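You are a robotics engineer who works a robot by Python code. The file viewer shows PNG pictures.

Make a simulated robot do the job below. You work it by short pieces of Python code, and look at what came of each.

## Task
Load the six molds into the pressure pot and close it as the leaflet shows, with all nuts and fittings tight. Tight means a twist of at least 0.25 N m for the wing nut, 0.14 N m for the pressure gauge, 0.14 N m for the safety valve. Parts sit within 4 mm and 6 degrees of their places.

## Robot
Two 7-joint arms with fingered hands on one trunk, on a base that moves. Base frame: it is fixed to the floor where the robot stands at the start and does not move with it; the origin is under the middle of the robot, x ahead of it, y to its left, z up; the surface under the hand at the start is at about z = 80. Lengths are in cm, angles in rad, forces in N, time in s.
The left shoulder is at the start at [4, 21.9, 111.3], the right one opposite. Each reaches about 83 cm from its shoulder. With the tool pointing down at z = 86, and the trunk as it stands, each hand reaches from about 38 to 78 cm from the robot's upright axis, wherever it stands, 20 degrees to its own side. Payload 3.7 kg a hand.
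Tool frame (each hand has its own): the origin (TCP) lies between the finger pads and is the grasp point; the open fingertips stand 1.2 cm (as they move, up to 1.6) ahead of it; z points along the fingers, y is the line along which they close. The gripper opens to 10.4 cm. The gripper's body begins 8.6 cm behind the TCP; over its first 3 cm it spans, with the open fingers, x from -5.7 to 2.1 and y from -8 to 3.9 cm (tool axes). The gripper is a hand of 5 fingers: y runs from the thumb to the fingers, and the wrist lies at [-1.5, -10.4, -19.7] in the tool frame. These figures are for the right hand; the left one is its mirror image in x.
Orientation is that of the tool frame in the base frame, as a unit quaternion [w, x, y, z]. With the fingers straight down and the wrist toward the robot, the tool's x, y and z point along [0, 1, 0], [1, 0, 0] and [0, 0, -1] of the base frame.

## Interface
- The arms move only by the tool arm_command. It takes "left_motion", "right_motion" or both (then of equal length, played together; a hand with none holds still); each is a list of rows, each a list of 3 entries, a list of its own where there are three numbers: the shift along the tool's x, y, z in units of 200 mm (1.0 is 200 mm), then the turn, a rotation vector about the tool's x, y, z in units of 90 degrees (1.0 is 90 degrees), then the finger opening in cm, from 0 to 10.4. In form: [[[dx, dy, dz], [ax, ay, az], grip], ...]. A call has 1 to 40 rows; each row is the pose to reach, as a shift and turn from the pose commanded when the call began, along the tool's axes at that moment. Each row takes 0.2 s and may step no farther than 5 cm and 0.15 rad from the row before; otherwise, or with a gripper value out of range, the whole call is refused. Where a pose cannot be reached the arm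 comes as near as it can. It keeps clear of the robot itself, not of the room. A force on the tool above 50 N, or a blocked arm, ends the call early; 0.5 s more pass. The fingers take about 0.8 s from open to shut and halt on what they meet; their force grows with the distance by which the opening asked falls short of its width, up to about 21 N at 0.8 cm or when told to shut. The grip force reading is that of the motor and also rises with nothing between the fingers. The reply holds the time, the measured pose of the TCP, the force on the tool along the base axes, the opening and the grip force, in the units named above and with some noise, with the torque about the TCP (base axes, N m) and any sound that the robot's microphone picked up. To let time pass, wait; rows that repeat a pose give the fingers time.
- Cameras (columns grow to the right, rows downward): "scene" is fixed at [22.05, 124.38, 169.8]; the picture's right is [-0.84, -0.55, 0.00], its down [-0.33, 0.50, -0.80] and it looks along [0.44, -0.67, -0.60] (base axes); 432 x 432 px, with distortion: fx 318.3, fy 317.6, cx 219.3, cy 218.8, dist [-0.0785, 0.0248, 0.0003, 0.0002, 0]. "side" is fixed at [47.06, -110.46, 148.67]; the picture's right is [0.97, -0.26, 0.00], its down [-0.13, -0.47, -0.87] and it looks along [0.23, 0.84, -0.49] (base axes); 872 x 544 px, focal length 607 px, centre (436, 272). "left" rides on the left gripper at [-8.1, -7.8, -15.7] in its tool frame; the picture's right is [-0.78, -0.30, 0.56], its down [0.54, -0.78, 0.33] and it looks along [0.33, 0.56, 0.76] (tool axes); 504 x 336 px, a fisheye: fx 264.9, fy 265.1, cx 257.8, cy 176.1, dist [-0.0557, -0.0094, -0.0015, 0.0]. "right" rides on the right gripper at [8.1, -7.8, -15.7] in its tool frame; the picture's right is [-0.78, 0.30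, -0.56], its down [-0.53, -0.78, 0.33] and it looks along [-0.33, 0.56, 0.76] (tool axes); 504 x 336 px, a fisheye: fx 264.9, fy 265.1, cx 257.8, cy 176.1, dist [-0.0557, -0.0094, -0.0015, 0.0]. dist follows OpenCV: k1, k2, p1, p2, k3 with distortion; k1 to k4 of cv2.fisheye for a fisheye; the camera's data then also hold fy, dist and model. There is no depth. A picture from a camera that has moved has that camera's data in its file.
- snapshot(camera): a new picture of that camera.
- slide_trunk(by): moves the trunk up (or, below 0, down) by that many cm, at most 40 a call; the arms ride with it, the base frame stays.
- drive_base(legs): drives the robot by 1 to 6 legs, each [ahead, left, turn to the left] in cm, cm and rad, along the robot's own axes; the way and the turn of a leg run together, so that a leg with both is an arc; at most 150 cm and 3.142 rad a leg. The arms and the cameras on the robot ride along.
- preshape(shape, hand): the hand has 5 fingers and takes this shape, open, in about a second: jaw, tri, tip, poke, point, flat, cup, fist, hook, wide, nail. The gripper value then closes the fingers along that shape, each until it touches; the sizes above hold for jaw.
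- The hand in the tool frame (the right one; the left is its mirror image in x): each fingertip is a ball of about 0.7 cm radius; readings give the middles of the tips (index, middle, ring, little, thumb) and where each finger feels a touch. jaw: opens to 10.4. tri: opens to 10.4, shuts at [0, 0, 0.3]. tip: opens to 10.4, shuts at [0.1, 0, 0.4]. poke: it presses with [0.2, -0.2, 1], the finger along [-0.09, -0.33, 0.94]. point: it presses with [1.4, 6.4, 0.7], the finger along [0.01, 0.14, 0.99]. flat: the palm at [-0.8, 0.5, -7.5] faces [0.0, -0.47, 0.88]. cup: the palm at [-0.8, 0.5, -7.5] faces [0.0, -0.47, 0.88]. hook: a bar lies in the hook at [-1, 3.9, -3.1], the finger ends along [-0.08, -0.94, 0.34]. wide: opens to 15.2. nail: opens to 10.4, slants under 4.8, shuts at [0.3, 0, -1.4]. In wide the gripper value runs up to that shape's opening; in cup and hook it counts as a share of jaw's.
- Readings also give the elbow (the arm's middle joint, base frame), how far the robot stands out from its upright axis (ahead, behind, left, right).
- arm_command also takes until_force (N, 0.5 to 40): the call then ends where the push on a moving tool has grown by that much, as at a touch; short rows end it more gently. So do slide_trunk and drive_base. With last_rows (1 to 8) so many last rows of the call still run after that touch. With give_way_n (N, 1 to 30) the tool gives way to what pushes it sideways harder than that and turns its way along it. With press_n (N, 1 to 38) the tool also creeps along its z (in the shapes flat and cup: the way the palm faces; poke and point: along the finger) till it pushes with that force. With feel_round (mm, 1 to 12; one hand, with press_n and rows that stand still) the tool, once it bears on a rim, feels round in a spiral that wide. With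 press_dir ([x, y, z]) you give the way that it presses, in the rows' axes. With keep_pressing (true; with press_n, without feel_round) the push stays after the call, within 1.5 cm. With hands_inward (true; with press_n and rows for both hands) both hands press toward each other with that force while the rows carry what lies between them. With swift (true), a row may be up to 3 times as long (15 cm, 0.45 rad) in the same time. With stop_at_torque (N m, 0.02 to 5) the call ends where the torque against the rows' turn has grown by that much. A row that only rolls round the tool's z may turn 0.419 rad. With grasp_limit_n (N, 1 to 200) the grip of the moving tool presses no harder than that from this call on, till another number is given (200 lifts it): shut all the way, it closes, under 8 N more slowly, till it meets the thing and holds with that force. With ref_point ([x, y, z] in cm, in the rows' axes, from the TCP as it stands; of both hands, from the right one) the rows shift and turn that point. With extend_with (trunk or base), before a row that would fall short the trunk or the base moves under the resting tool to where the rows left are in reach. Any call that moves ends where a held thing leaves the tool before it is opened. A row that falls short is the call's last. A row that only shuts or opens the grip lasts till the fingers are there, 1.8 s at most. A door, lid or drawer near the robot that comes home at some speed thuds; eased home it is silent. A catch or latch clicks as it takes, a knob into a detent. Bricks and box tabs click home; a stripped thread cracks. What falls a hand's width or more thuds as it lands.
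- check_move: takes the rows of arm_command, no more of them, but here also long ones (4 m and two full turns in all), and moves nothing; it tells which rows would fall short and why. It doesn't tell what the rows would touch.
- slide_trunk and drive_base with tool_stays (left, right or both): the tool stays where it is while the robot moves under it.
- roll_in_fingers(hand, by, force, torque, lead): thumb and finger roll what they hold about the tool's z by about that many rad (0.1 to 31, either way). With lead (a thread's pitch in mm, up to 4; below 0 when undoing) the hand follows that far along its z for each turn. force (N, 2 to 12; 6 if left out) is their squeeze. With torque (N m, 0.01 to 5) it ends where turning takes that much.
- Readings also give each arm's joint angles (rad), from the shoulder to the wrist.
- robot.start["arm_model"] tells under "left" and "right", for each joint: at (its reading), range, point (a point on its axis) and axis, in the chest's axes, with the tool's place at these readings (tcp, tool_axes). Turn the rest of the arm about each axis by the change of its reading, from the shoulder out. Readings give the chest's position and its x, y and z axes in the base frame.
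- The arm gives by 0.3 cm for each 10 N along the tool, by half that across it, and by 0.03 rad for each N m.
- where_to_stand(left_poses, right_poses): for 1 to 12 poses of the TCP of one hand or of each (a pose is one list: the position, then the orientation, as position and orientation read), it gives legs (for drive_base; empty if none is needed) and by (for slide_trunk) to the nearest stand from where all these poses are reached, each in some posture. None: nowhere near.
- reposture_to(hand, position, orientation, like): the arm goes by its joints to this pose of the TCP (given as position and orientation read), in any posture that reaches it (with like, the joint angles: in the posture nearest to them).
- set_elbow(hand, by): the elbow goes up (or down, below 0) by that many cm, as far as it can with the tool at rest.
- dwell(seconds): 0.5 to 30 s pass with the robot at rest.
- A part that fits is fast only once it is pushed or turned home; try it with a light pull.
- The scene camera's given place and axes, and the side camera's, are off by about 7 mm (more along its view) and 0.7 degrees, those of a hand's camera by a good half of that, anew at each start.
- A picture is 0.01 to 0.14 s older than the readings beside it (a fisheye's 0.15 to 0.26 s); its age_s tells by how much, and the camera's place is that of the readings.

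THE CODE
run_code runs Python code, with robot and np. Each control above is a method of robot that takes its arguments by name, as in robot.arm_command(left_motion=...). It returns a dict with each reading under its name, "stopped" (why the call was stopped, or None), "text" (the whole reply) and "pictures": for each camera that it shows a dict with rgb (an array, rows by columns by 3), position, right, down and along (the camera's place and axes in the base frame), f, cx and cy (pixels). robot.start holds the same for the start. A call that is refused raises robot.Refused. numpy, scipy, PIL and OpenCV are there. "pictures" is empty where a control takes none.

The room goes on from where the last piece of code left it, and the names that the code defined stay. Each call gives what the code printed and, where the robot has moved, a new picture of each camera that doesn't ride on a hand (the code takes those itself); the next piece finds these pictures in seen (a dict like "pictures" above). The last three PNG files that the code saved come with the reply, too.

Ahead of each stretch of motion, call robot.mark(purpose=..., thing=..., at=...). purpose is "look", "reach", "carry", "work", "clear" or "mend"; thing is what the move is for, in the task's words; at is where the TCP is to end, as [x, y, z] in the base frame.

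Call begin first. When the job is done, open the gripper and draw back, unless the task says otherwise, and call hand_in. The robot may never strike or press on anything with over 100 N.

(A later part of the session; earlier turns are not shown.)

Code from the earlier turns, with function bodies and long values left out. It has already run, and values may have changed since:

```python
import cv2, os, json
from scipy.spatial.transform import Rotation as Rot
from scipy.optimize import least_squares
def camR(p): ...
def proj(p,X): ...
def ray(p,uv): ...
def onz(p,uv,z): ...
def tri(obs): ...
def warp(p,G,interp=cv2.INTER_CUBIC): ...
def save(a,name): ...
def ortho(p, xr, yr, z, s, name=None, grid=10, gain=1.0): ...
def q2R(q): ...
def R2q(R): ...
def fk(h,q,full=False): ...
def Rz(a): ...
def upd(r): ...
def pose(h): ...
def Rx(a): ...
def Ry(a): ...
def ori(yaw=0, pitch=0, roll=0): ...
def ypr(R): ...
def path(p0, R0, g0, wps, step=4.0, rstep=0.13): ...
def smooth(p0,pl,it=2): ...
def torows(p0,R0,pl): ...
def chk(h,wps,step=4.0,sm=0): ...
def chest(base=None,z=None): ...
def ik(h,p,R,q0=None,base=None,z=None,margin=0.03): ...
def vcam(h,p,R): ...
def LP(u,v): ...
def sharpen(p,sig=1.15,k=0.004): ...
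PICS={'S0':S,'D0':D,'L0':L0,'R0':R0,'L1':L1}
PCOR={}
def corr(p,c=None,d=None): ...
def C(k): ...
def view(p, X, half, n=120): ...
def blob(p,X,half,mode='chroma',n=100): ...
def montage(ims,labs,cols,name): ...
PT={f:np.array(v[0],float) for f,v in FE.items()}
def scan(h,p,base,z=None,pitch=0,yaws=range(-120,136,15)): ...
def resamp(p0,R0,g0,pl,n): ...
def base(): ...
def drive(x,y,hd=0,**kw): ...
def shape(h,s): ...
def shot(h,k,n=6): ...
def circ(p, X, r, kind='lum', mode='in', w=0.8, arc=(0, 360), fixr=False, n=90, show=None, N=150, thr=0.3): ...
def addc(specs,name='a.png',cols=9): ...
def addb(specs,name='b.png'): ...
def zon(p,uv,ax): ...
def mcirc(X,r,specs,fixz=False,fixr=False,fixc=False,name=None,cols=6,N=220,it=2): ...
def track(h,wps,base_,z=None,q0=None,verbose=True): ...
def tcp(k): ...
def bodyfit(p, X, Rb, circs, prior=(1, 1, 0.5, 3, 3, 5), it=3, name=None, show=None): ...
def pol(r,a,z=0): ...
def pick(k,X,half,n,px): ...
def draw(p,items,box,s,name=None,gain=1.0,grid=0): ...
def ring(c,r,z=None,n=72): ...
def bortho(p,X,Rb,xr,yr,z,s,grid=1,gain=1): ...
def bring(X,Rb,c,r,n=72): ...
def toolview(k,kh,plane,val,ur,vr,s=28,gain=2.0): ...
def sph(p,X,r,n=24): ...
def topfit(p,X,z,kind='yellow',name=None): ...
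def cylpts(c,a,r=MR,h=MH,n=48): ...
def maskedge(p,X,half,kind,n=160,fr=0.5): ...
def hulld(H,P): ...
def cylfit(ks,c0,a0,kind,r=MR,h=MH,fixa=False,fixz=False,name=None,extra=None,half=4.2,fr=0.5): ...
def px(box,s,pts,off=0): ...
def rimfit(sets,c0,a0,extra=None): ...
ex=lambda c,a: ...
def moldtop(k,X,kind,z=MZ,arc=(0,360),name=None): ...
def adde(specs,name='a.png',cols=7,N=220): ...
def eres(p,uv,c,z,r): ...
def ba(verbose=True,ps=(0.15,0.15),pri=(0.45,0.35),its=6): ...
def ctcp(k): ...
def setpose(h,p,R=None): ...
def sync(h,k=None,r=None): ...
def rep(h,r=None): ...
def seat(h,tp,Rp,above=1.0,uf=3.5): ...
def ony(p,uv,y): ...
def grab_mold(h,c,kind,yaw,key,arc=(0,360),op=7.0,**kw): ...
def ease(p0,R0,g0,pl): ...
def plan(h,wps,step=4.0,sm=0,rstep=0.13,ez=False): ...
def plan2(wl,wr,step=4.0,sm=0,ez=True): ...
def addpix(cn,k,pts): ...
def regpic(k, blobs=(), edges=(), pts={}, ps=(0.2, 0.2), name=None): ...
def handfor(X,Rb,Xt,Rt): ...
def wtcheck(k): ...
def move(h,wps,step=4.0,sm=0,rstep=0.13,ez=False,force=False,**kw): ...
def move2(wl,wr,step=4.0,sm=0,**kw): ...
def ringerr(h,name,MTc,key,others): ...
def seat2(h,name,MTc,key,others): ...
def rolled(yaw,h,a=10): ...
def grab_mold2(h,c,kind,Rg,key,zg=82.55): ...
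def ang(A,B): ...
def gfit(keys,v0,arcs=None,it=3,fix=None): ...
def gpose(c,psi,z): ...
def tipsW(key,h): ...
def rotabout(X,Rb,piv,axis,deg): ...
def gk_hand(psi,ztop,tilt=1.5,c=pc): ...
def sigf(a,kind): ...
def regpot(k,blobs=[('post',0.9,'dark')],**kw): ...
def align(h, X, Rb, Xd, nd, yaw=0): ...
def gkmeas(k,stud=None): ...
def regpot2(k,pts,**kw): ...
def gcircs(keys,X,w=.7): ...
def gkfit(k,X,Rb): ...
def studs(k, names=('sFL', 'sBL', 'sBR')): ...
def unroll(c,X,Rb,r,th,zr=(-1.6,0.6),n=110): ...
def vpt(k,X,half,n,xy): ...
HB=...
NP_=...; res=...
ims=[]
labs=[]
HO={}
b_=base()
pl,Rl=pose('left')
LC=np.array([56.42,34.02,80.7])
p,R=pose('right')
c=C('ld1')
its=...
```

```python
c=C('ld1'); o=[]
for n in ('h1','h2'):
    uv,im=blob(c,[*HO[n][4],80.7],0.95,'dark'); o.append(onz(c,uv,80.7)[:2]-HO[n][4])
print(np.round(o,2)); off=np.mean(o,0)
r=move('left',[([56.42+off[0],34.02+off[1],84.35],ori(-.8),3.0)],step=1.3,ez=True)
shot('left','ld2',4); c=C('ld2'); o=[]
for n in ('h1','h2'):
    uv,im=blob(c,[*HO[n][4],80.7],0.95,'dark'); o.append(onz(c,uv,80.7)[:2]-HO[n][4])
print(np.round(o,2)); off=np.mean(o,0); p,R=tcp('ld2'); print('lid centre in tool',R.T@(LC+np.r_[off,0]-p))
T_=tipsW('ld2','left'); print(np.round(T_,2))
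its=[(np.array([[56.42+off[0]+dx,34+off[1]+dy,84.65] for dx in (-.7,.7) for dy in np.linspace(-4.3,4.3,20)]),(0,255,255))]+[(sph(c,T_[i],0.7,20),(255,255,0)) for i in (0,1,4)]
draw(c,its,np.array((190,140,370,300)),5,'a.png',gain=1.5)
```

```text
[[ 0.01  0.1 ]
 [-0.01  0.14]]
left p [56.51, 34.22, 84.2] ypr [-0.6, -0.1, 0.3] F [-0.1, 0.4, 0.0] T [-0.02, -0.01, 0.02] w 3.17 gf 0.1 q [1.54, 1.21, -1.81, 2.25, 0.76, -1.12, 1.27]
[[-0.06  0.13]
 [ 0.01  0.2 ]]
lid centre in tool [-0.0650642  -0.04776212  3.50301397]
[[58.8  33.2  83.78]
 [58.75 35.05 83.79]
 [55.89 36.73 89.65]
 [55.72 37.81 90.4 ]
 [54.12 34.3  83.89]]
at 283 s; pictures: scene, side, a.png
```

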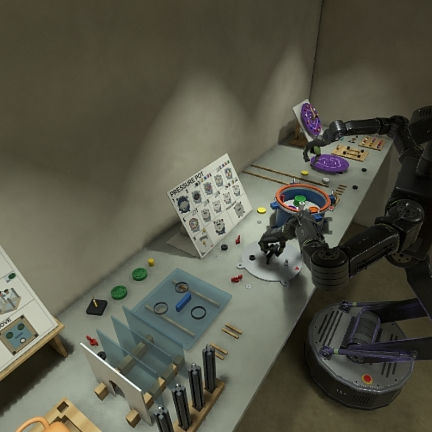

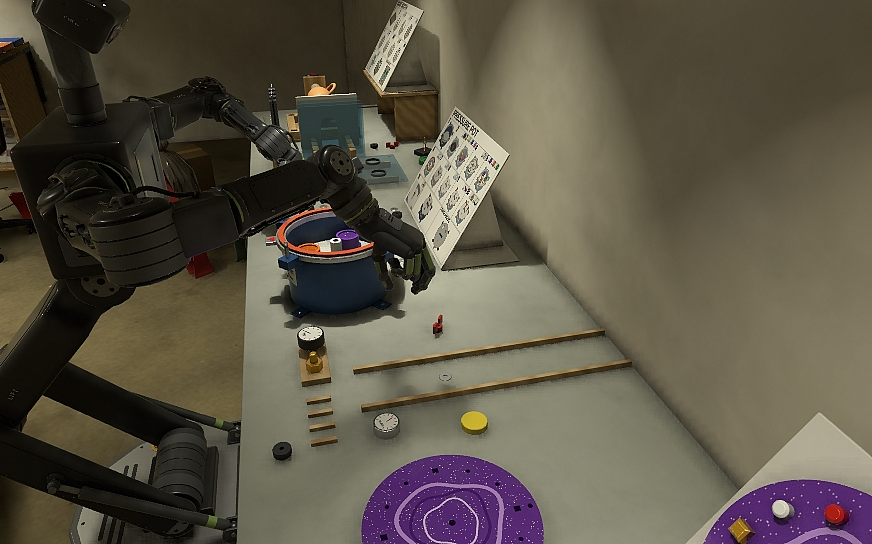

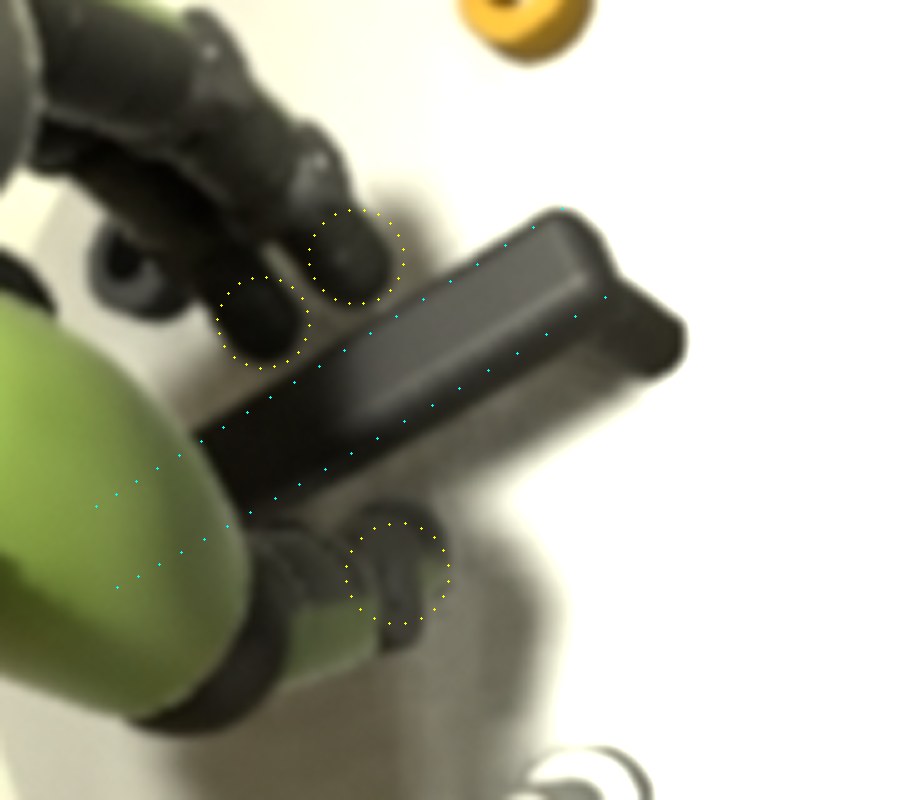

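```python
p,R=pose('left')
r=move('left',[(p+[0,0,0.2],None,2.2),(None,None,0.4)],grasp_limit_n=18)
shot('left','ld3',4)
LID={n:np.r_[HO[n][4]-LC[:2],0] for n in HO}
def lidpts(k,X,Rb,names=('h1','h2'),half=0.95):
    c=C(k); out={}
    for n in names:
        uv,im=blob(c,X+Rb@LID[n],half,'dark'); out[n]=onz(c,uv,(X+Rb@LID[n])[2])
    return out
o=lidpts('ld3',LC,np.eye(3)); print({n:np.round(v_-LC-LID[n],2) for n,v_ in o.items()})
p,R=tcp('ld3'); off=np.mean([v_-LC-LID[n] for n,v_ in o.items()],0); LT=(R.T@(LC+off-p),R.T)
robot.mark(purpose='carry',thing='lid',at=[56.25,5.5,98.5])
r=move('left',[(p+[0,0,3.0],None,None)],step=0.8,ez=True)
shot('left','ld4',4); shot('scene','ld4c',6)
p,R=tcp('ld4'); X,Rb=p+R@LT[0],R@LT[1]
its=[(bring(X,Rb,[0,0,0],12.0,100),(0,255,255))]+[(X+Rb@LID[n],(255,0,255)) for n in LID]
draw(C('ld4'),its,np.array((150,30,470,336)),3,'a.png'); draw(C('ld4c'),its,np.array((225,215,315,300)),11,'c.png')
```

```text
left p [56.4, 34.16, 84.35] ypr [-0.6, -0.1, 0.4] F [0.2, 0.7, 0.6] T [-0.01, -0.03, 0.03] w 1.25 gf 18.1 q [1.54, 1.21, -1.81, 2.26, 0.77, -1.12, 1.27]
      {'left_touch': [[-0.94, 0.81, 0.41], [0.88, 0.87, 0.4], None, None, [0.01, -0.87, 0.2]]}
{'h1': array([-0.17,  0.05,  0.  ]), 'h2': array([-0.11,  0.14,  0.  ])}
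left p [56.27, 34.25, 87.36] ypr [-0.5, -0.2, 0.4] F [0.3, -0.4, -11.9] T [0.0, 0.0, 0.01] w 1.12 gf 17.7 q [1.6, 1.23, -1.76, 2.29, 0.87, -1.18, 1.22]
      {'left_touch': [[-0.9, 0.82, 0.47], [0.96, 0.79, 0.44], None, None, [-0.09, -0.81, 0.3]]}
at 286 s; pictures: scene, side, a.png, c.png
```

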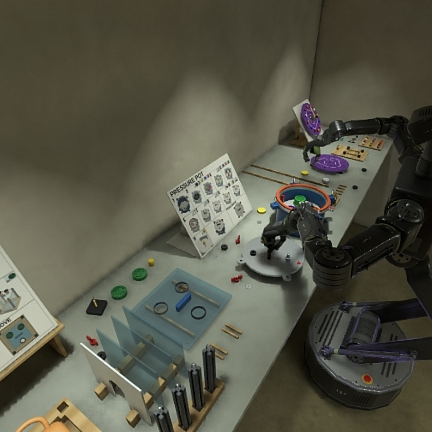

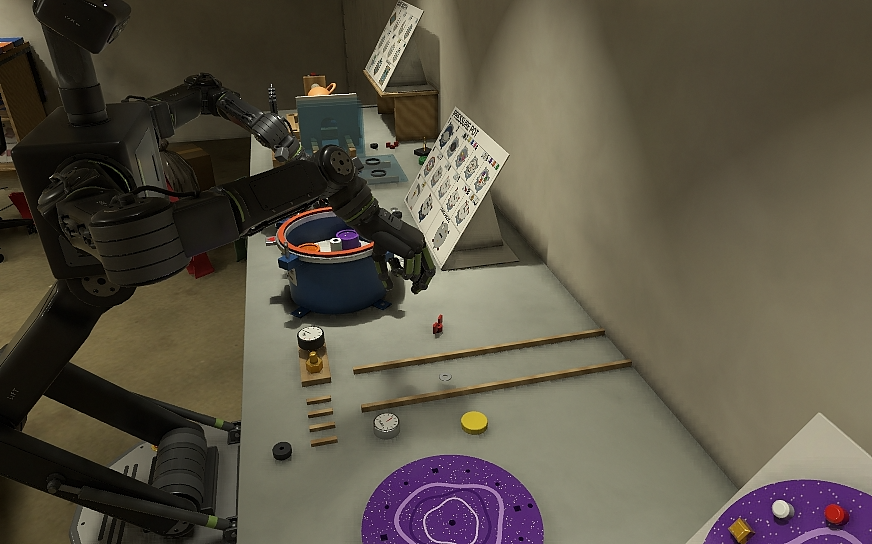

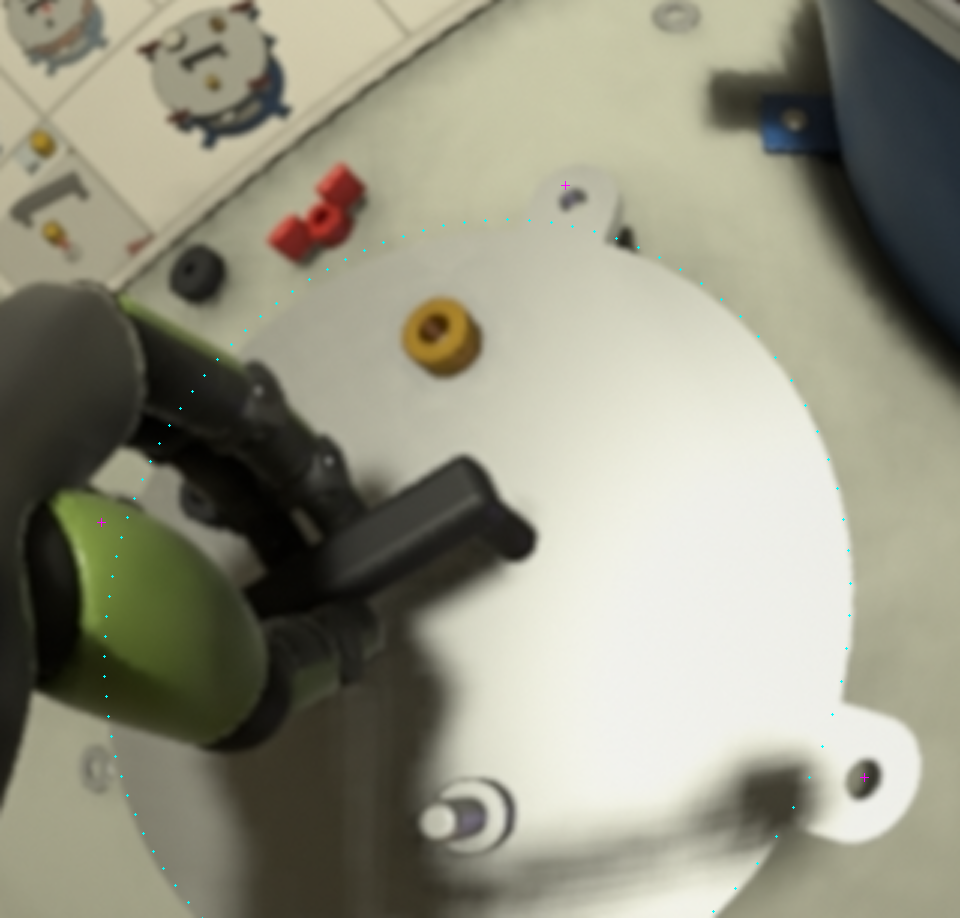

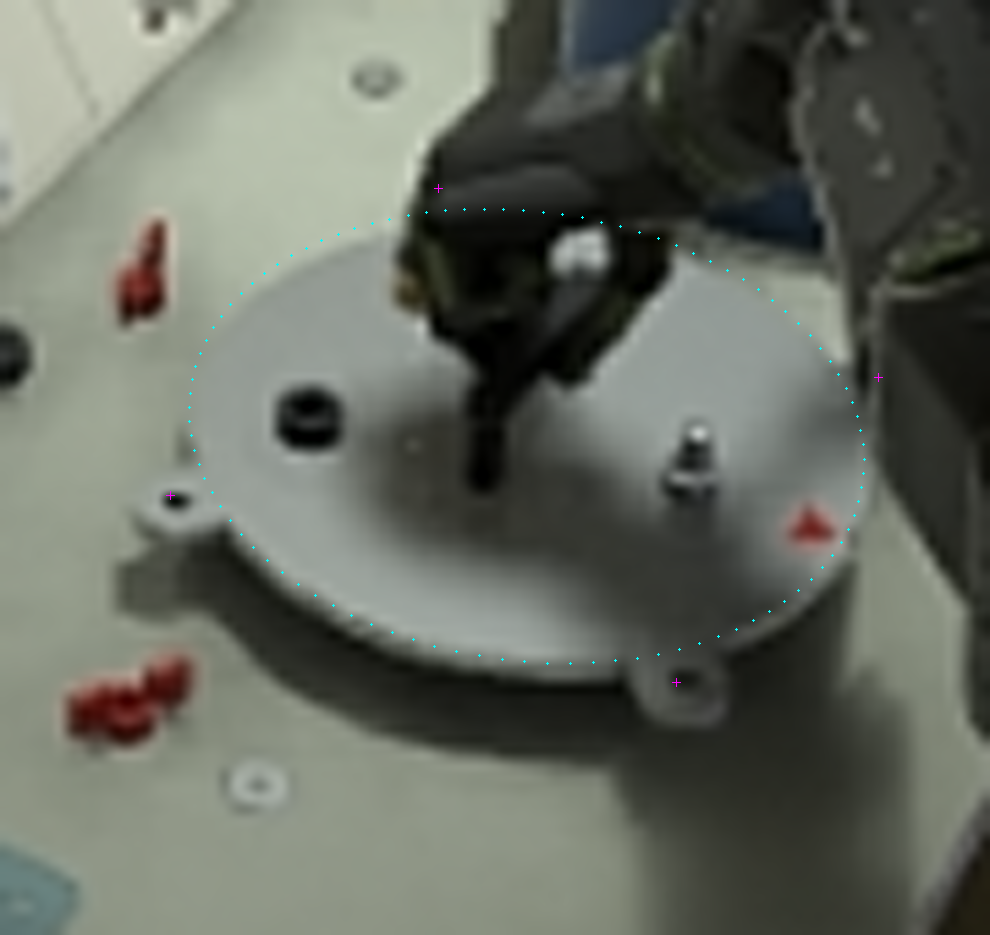

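```python
p,R=pose('left'); Rh=ori(-0.6,-0.2,0.4)
r=move('left',[(p+[0,0,8],None,None),([56.3,32.5,101],None,None),([56.3,27,103.6],None,None),([56.25,12,103.6],None,None),([56.15,6.3,103.0],None,None),([56.12,5.7,101.9],None,None)],step=2.6,sm=2,ez=True)
shot('left','ld5',4); shot('side','ld5s',6); shot('scene','ld5c',6)
p,R=tcp('ld5'); X,Rb=p+R@LT[0],R@LT[1]; print(X)
its=[(bring(X,Rb,[0,0,0],12.0,100),(0,255,255))]+[(X+Rb@LID[n],(255,0,255)) for n in LID]+[(PT[s],(0,255,0)) for s in ('sBR','sFR','sFL','sBL')]
draw(C('ld5'),its,np.array((150,30,480,336)),3,'a.png'); draw(C('ld5s'),its,np.array((260,170,410,280)),7,'b.png'); draw(C('ld5c'),its,np.array((260,160,350,245)),11,'c.png')
```

```text
left p [55.96, 5.53, 102.14] ypr [-0.6, -0.2, 0.2] F [-0.1, -0.5, -11.3] T [-0.07, -0.03, -0.03] w 1.09 gf 17.9 q [1.96, 0.25, -1.58, 1.92, 1.31, -1.58, 1.67]
      {'left_touch': [[-0.73, 0.9, 0.41], [0.88, 0.84, 0.37], None, None, [0.06, -0.84, 0.29]]}
[56.05938031  5.4889654  98.52993395]
at 291 s; pictures: scene, side, a.png, b.png, c.png
```

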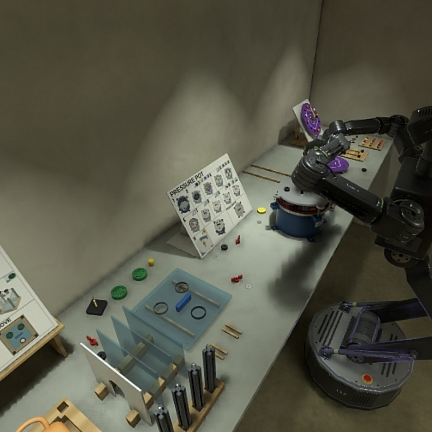

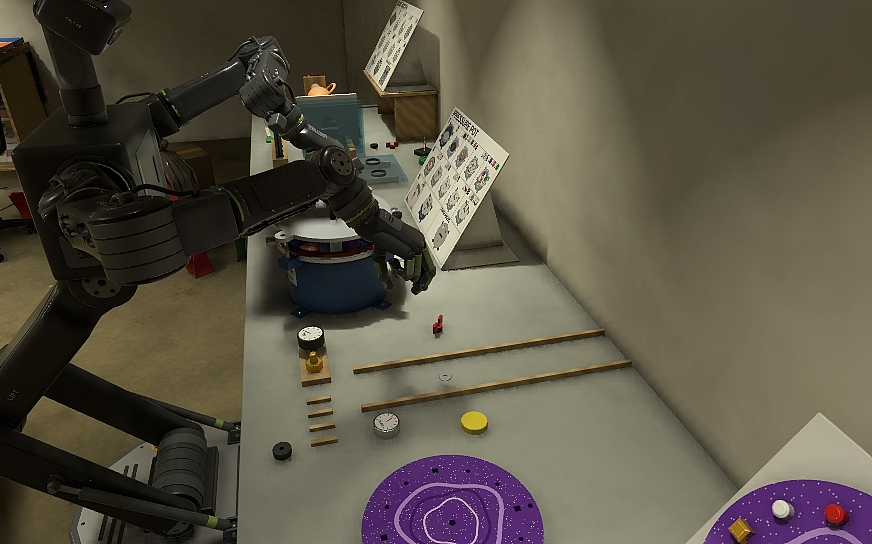

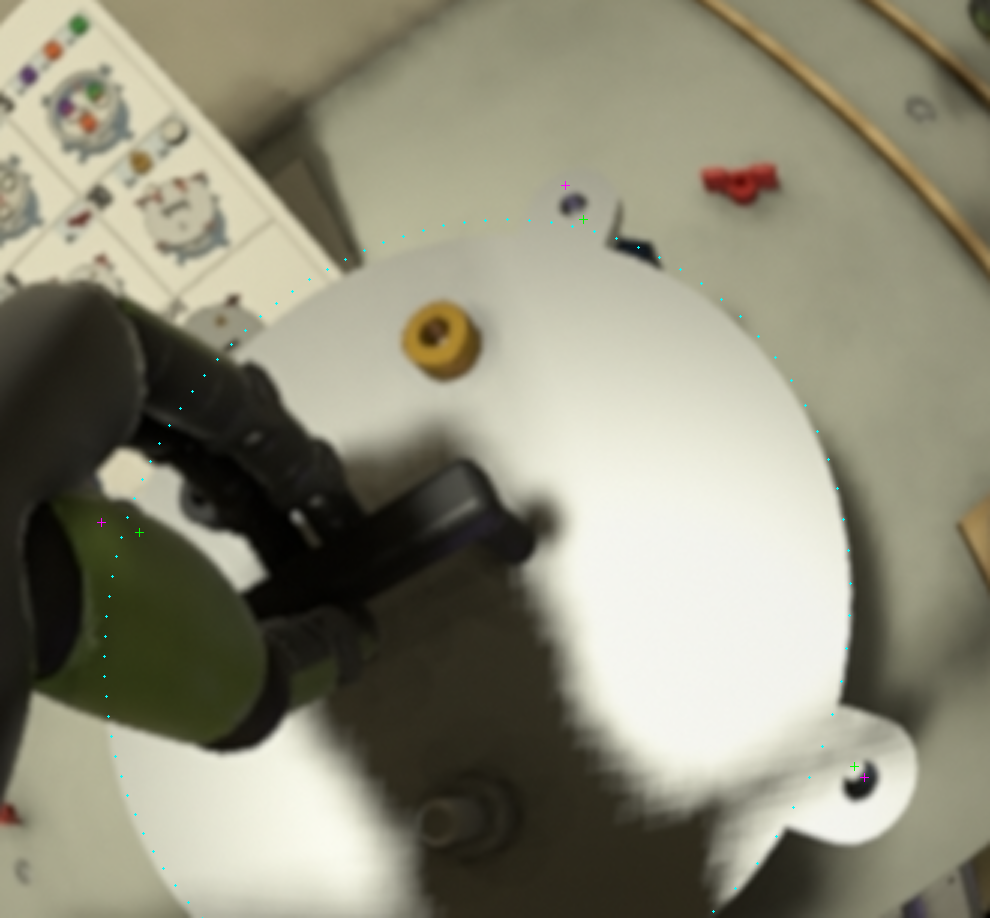

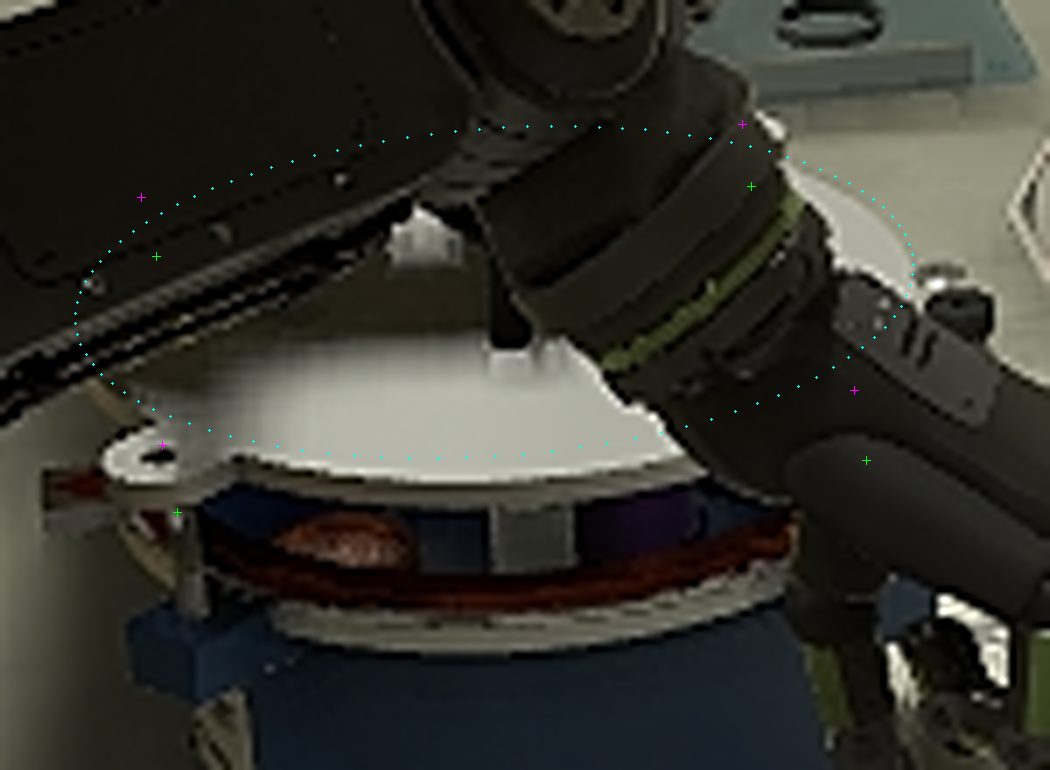

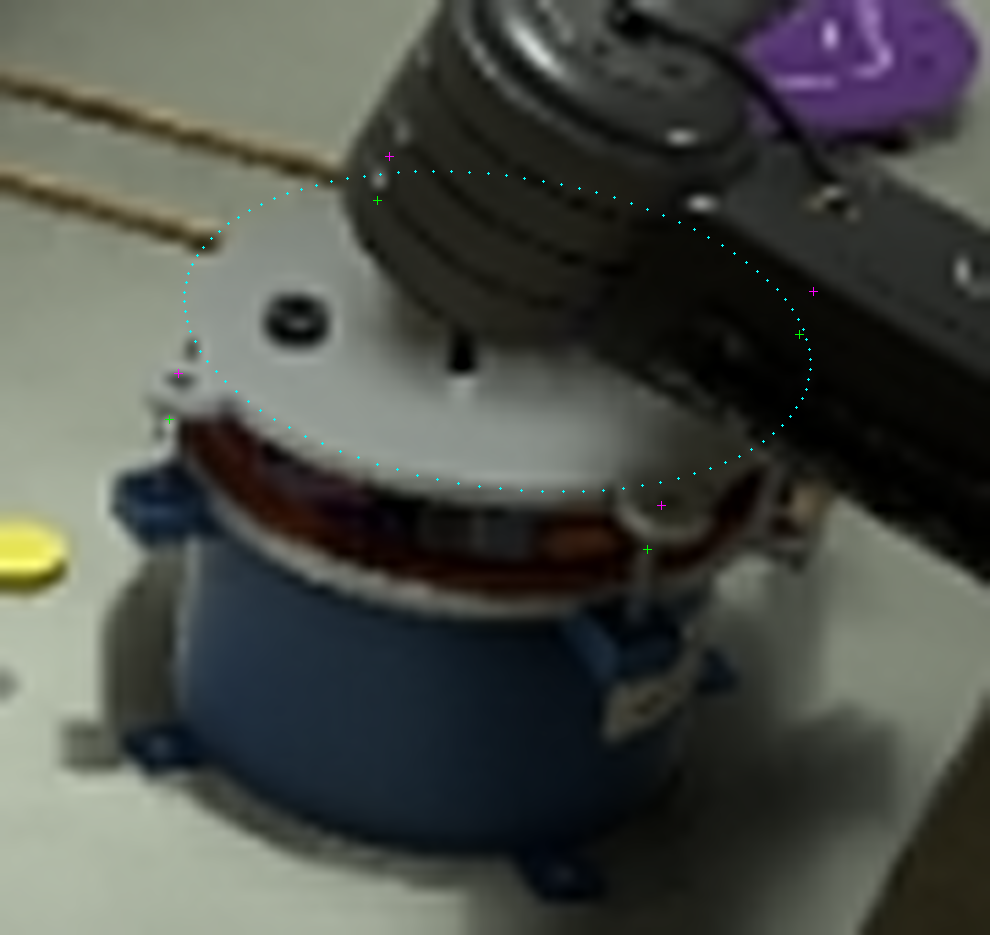

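```python
shot('left','ld5',10)
# lid model points from pictures taken while it lay on the table
def lidreg(k):
    PT['h1']=np.r_[HO['h1'][4],80.7]; PT['h2']=np.r_[HO['h2'][4],80.7]
ims=[];labs=[]
for k in ['ld3','ld4','ld5']:
    p,R=tcp(k); X,Rb=p+R@LT[0],R@LT[1]
    for n in ('h1','h2'):
        a,G_=view(C(k),X+Rb@LID[n],2.0,240); ims.append(a); labs.append(k+n)
    a,G_=view(C(k),X+Rb@np.array([6.5,-4.55,1.0]),2.0,240); ims.append(a); labs.append(k+'port')
    a,G_=view(C(k),X+Rb@np.array([-6.1,0.1,1.2]),2.0,240); ims.append(a); labs.append(k+'nip')
montage(ims,labs,4,'a.png')
save(cv2.resize(PICS['ld5']['rgb'],None,fx=2,fy=2,interpolation=cv2.INTER_CUBIC),'b.png')
```

```text
at 291 s; pictures: a.png, b.png
```

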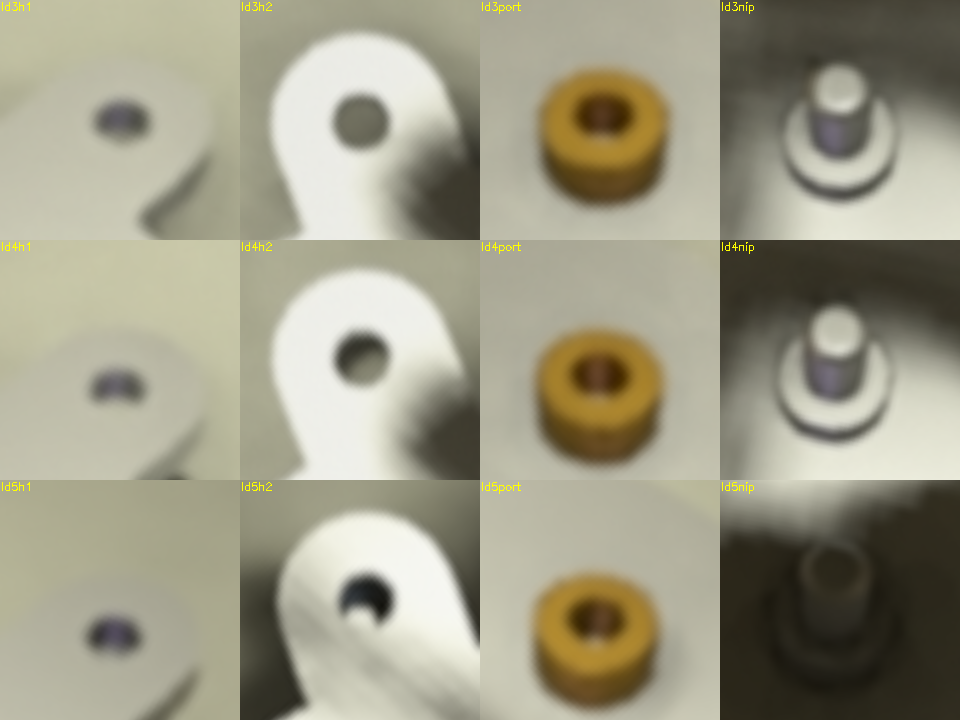

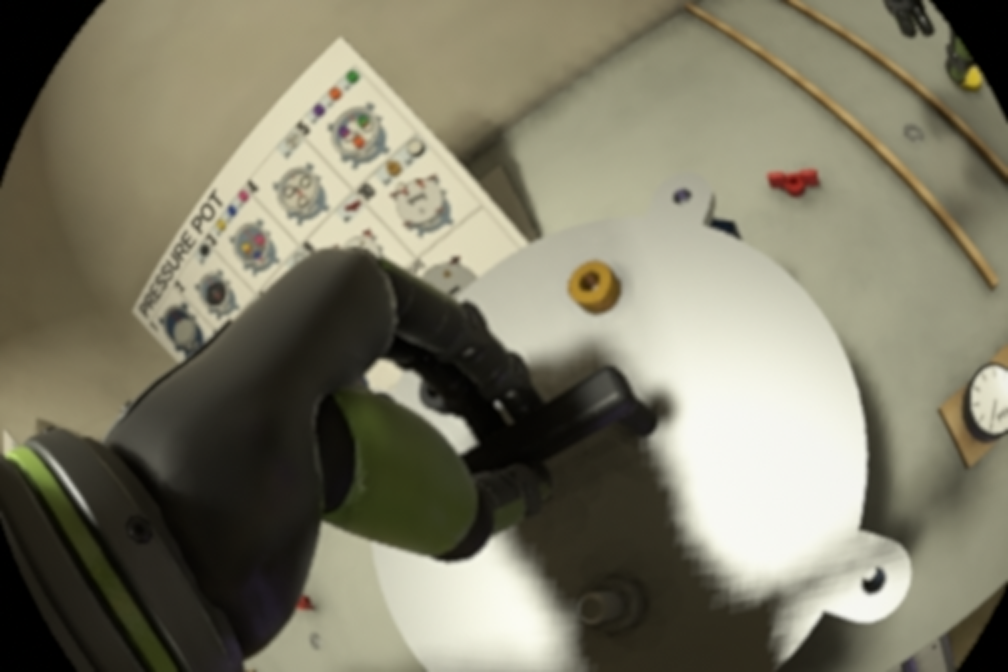

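```python
def lv(k,loc,xy):
    p,R=tcp(k); X,Rb=p+R@LT[0],R@LT[1]; return vpt(k,X+Rb@np.array(loc,float),2.0,240,xy)[1]
LOC={'h1':LID['h1'],'h2':LID['h2'],'port':[6.5,-4.55,1.0],'nip':[-6.1,0.1,1.2]}
O3={n:lv('ld3',LOC[n],xy) for n,xy in dict(h1=(122,120),h2=(120,121),port=(124,116),nip=(119,89)).items()}
O5={n:lv('ld5',LOC[n],xy) for n,xy in dict(h1=(114,156),h2=(126,120),port=(116,141),nip=(116,90)).items()}
p3,R3_=tcp('ld3'); X3_=p3+R3_@LT[0]; c3=C('ld3')
# heights from the other view
uv1={}
Pp,res=tri([(c3,O3['port']),vpt('Lba',[56.4,34,83],6.5,300,(91,114)),vpt('L6',[56.4,34,83],6.5,300,(91,97))]); print(Pp,res)
LID['port']=onz(c3,O3['port'],81.85)-X3_; LID['nip']=onz(c3,O3['nip'],82.92)-X3_
LM={'h1':onz(c3,O3['h1'],80.7)-X3_,'h2':onz(c3,O3['h2'],80.7)-X3_,'port':LID['port'],'nip':LID['nip'],'h3':LID['h3'],'h4':LID['h4']}
print({k:np.round(v_,2) for k,v_ in LM.items()})
d=circ(c3,X3_,12.0,'lum','in',w=.6,arc=[(-120,-70),(-40,-5)],fixr=False,n=200); print(d['X']-X3_,d['r'])
def rimpts(k,X,Rb,arcs=[(-122,-62),(-40,-5),(100,125)]):
    p_=C(k); q=dict(p_); M=camR(p_)@Rb; q['position']=Rb.T@(np.array(p_['position'])-X); q['right'],q['down'],q['along']=M
    d=circ(q,[0,0,0],12.0,'lum','in',w=.6,arc=arcs,fixr=True,n=150); return proj(q,np.c_[d['E'],np.zeros(len(d['E']))]),d
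uv,d=rimpts('ld3',X3_,np.eye(3)); print(np.round(np.linalg.norm(d['E'],axis=1),2))
```

```text
[62.80711982 29.50086362 81.74653966] [array([0.2, 0.2]), array([-0.2,  0.3]), array([ 0. , -0.3])]
{'h1': array([  8.48, -10.4 ,   0.  ]), 'h2': array([-10.01,  -8.82,   0.  ]), 'port': array([ 6.47, -4.63,  1.15]), 'nip': array([-6.1 ,  0.16,  2.22]), 'h3': array([-9.76,  9.08,  0.  ]), 'h4': array([ 8.8 , 10.13,  0.  ])}
[ 0.022375   -0.02010331  0.        ] 12.058453222989645
[12.05 12.07 12.06 12.07 12.06 12.06 12.06 12.07 12.08 12.07 12.07 12.08
 12.08 12.09 12.08 12.08 12.08 12.08 12.09 12.07 12.09 12.07 12.09 12.09
 12.07]
at 291 s; pictures: none, as the robot has not moved
```

```python
STUD={'h1':'sBR','h2':'sFR','h3':'sFL','h4':'sBL'}
def lidfit(k,O,extra=(),wpts=(),X0=None,R0=None,arcs=[(-122,-62),(-40,-8)],ps=(0.15,0.15)):
    p,R=tcp(k)
    if X0 is None: X0,R0=p+R@LT[0],R@LT[1]
    v=np.zeros(12); PCOR.pop(k,None)
    for it in range(2):
        Rb=Rot.from_rotvec(np.radians(v[3:6])).as_matrix()@R0; uvr,d=rimpts(k,X0+v[:3],Rb,arcs)
        def f(v,split=False):
            q=corr(PICS[k],d=v[6:]); Rb=Rot.from_rotvec(np.radians(v[3:6])).as_matrix()@R0; X=X0+v[:3]
            o=[(proj(q,X+Rb@LM[n])-uv)/0.25 for n,uv in O.items()]
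            oo=Rb.T@(np.array(q['position'])-X); dd=ray(q,uvr)@Rb
            o.append((np.linalg.norm(oo[:2]+dd[:,:2]*(-oo[2]/dd[:,2:]),axis=1)-12.07)/0.06)
            o+=[(proj(C(kk),X+Rb@LM[n])-uv)/s for kk,n,uv,s in extra]
            o+=[(proj(q,W)-uv)/s for W,uv,s in wpts]
            return o if split else np.concatenate(o+[v[6:]/np.repeat(ps,3),v[:3]/0.5,v[3:6]/4])
        v=least_squares(f,v,loss='soft_l1',f_scale=2).x; PCOR[k]=v[6:]
    Rb=Rot.from_rotvec(np.radians(v[3:6])).as_matrix()@R0; X=X0+v[:3]
    print('lid',np.round(X,2),'zyx',np.round(Rot.from_matrix(Rb).as_euler('ZYX',degrees=True),2),'pcor',np.round(v[6:],2),[round(float(np.sqrt(np.mean(e**2))),1) for e in f(v,True)])
    for n,s in STUD.items(): print(' ',n,np.round(X+Rb@(LM[n]-[0,0,.8])-PT[s],2))
    return X,Rb
X5,R5=lidfit('ld5',O5)
ex=[('ld5s','h2',px((260,170),7,[(158,456)])[0],0.4),('ld5c','h4',px((260,160),11,[(180,379)])[0],0.4)]
c=C('ld5'); uvw,im=blob(c,PT['w2'],1.6,'dark'); print(uvw,proj(c,PT['w2']))
uvs=lv('ld5',LOC['h2'],(119,144)); print('stud seen',onz(c,uvs,96.5))
X5,R5=lidfit('ld5',O5,ex,[(PT['sFR'],uvs,0.6),(PT['TR'],np.array([340.5/2-.25,37.5/2-.25]),1.0)])
its=[(bring(X5,R5,[0,0,z],12.05,100),(0,255,255)) for z in (0,-.8)]+[(X5+R5@LM[n],(255,0,255)) for n in LM]+[(PT[s],(0,255,0)) for s in ('sBR','sFR','sFL','sBL','TR','TL','w2')]
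draw(C('ld5'),its,np.array((150,0,480,336)),3,'a.png'); draw(C('ld5s'),its,np.array((260,170,410,280)),7,'b.png'); draw(C('ld5c'),its,np.array((260,160,350,245)),11,'c.png')
```

```text
lid [55.95  5.59 98.31] zyx [0.21 1.63 1.49] pcor [-0.01 -0.02 -0.01 -0.01  0.    0.  ] [0.4, 0.2, 1.1, 0.3, 0.4]
  h1 [-0.37  0.1   0.6 ]
  h2 [-0.25  0.08  1.04]
  h3 [-0.33  0.05  1.51]
  h4 [-0.34  0.12  1.14]
[456.62149287  66.17260454] [456.54090834  66.1466986 ]
stud seen [46.18624302 -3.29035062 96.5       ]
lid [55.94  5.54 98.26] zyx [0.2  1.54 1.59] pcor [ 0.08  0.    0.01 -0.04  0.03  0.01] [0.4, 0.2, 1.2, 0.5, 0.4, 0.6, 0.2, 0.2, 0.3]
  h1 [-0.38  0.05  0.54]
  h2 [-0.27  0.04  0.95]
  h3 [-0.35  0.01  1.46]
  h4 [-0.36  0.08  1.12]
at 291 s; pictures: a.png, b.png, c.png
```

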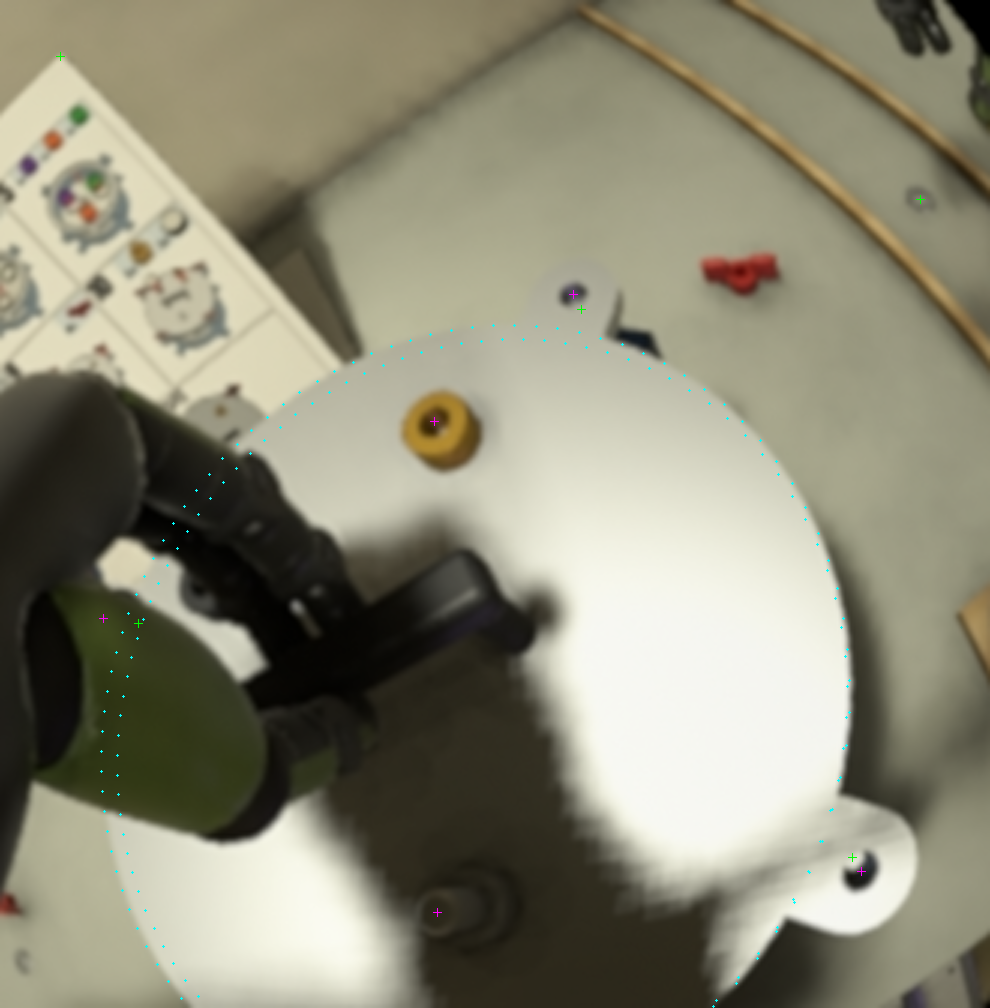

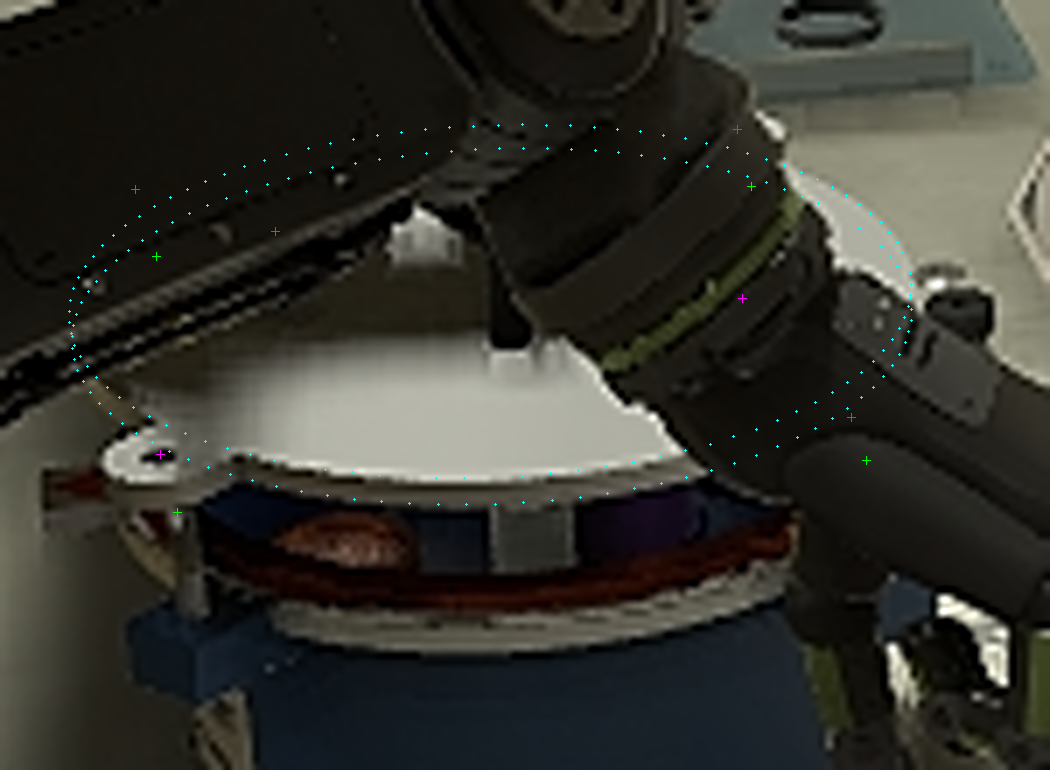

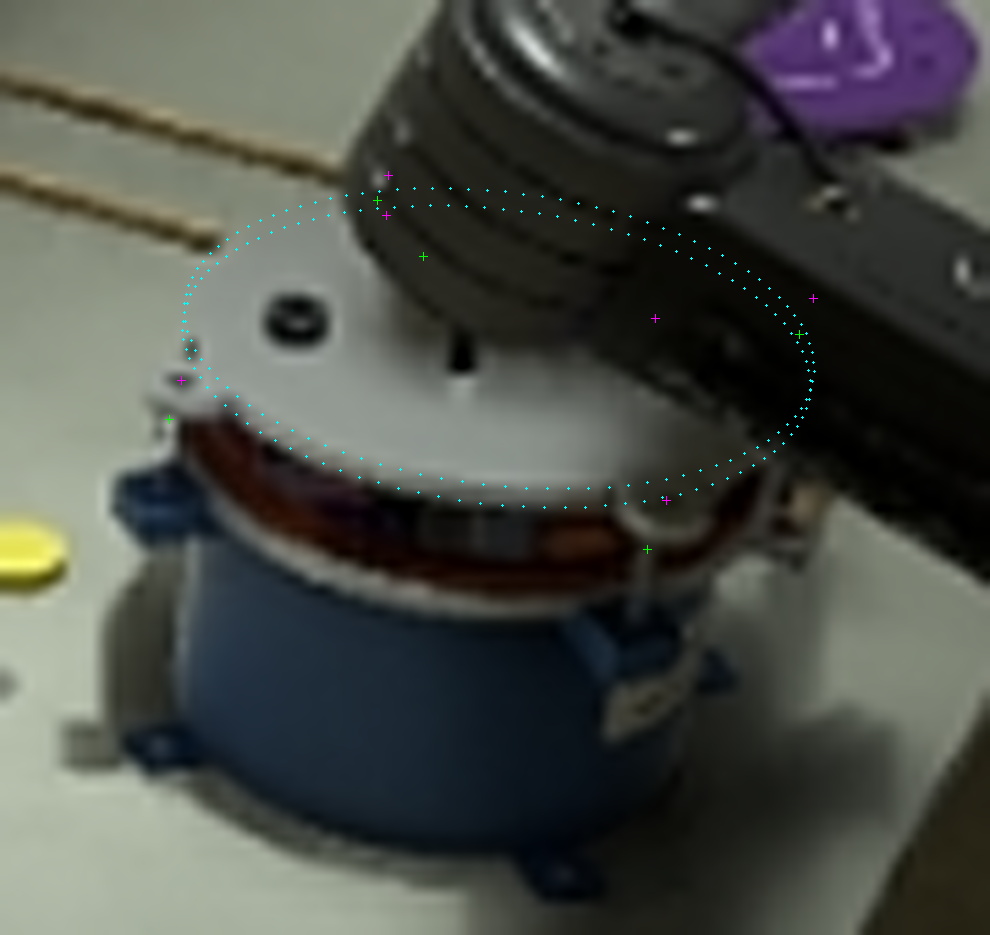

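```python
LD=np.mean([PT[s]-LM[n] for n,s in STUD.items()],0); print(LD)
p,R=tcp('ld5'); LT5=(R.T@(X5-p),R.T@R5)
p1,Rh=align('left',X5,R5,[LD[0],LD[1],97.75],[0,0,1],-0.15); print(p1,ypr(Rh))
r=move('left',[(p1,Rh,None)],step=0.2,rstep=0.012,ez=True,until_force=5)
def lidobs(k,T):
    p,R=tcp(k); X,Rb=p+R@T[0],R@T[1]; ims=[]
    for n in ('h1','h2','port','nip'):
        a,G_=view(C(k),X+Rb@LM[n],1.5,240); a=np.ascontiguousarray(np.clip(a*(2.5 if n=='nip' and a.mean()<70 else 1),0,255).astype(np.uint8)); cv2.drawMarker(a,(120,120),(0,255,255),cv2.MARKER_CROSS,7,1); ims.append(a)
    montage(ims,['']*4,4,'a.png'); return X,Rb
shot('left','ld6',10); shot('side','ld6s',6); shot('scene','ld6c',6); X6,R6=lidobs('ld6',LT5)
its=[(bring(X6,R6,[0,0,z],12.05,100),(0,255,255)) for z in (0,-.8)]+[(X6+R6@LM[n],(255,0,255)) for n in LM]+[(PT[s],(0,255,0)) for s in ('sBR','sFR','sFL','sBL','TR','TL','w2')]
draw(C('ld6s'),its,np.array((260,170,410,280)),7,'b.png'); draw(C('ld6c'),its,np.array((260,160,350,245)),11,'c.png')
```

```text
[56.25349086  5.51460561 96.457282  ]
[ 56.17403116   5.6168135  101.62687695] [-0.72  1.38 -1.39]
left p [56.41, 5.62, 101.54] ypr [-0.7, 1.3, -1.3] F [-1.0, -0.5, -11.8] T [-0.03, -0.02, 0.0] w 1.09 gf 17.3 q [1.94, 0.27, -1.59, 1.95, 1.26, -1.56, 1.69]
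      {'left_touch': [[-0.85, 0.87, 0.41], [0.95, 0.76, 0.39], None, None, [-0.05, -0.85, 0.31]]}
at 293 s; pictures: scene, side, a.png, b.png, c.png
```

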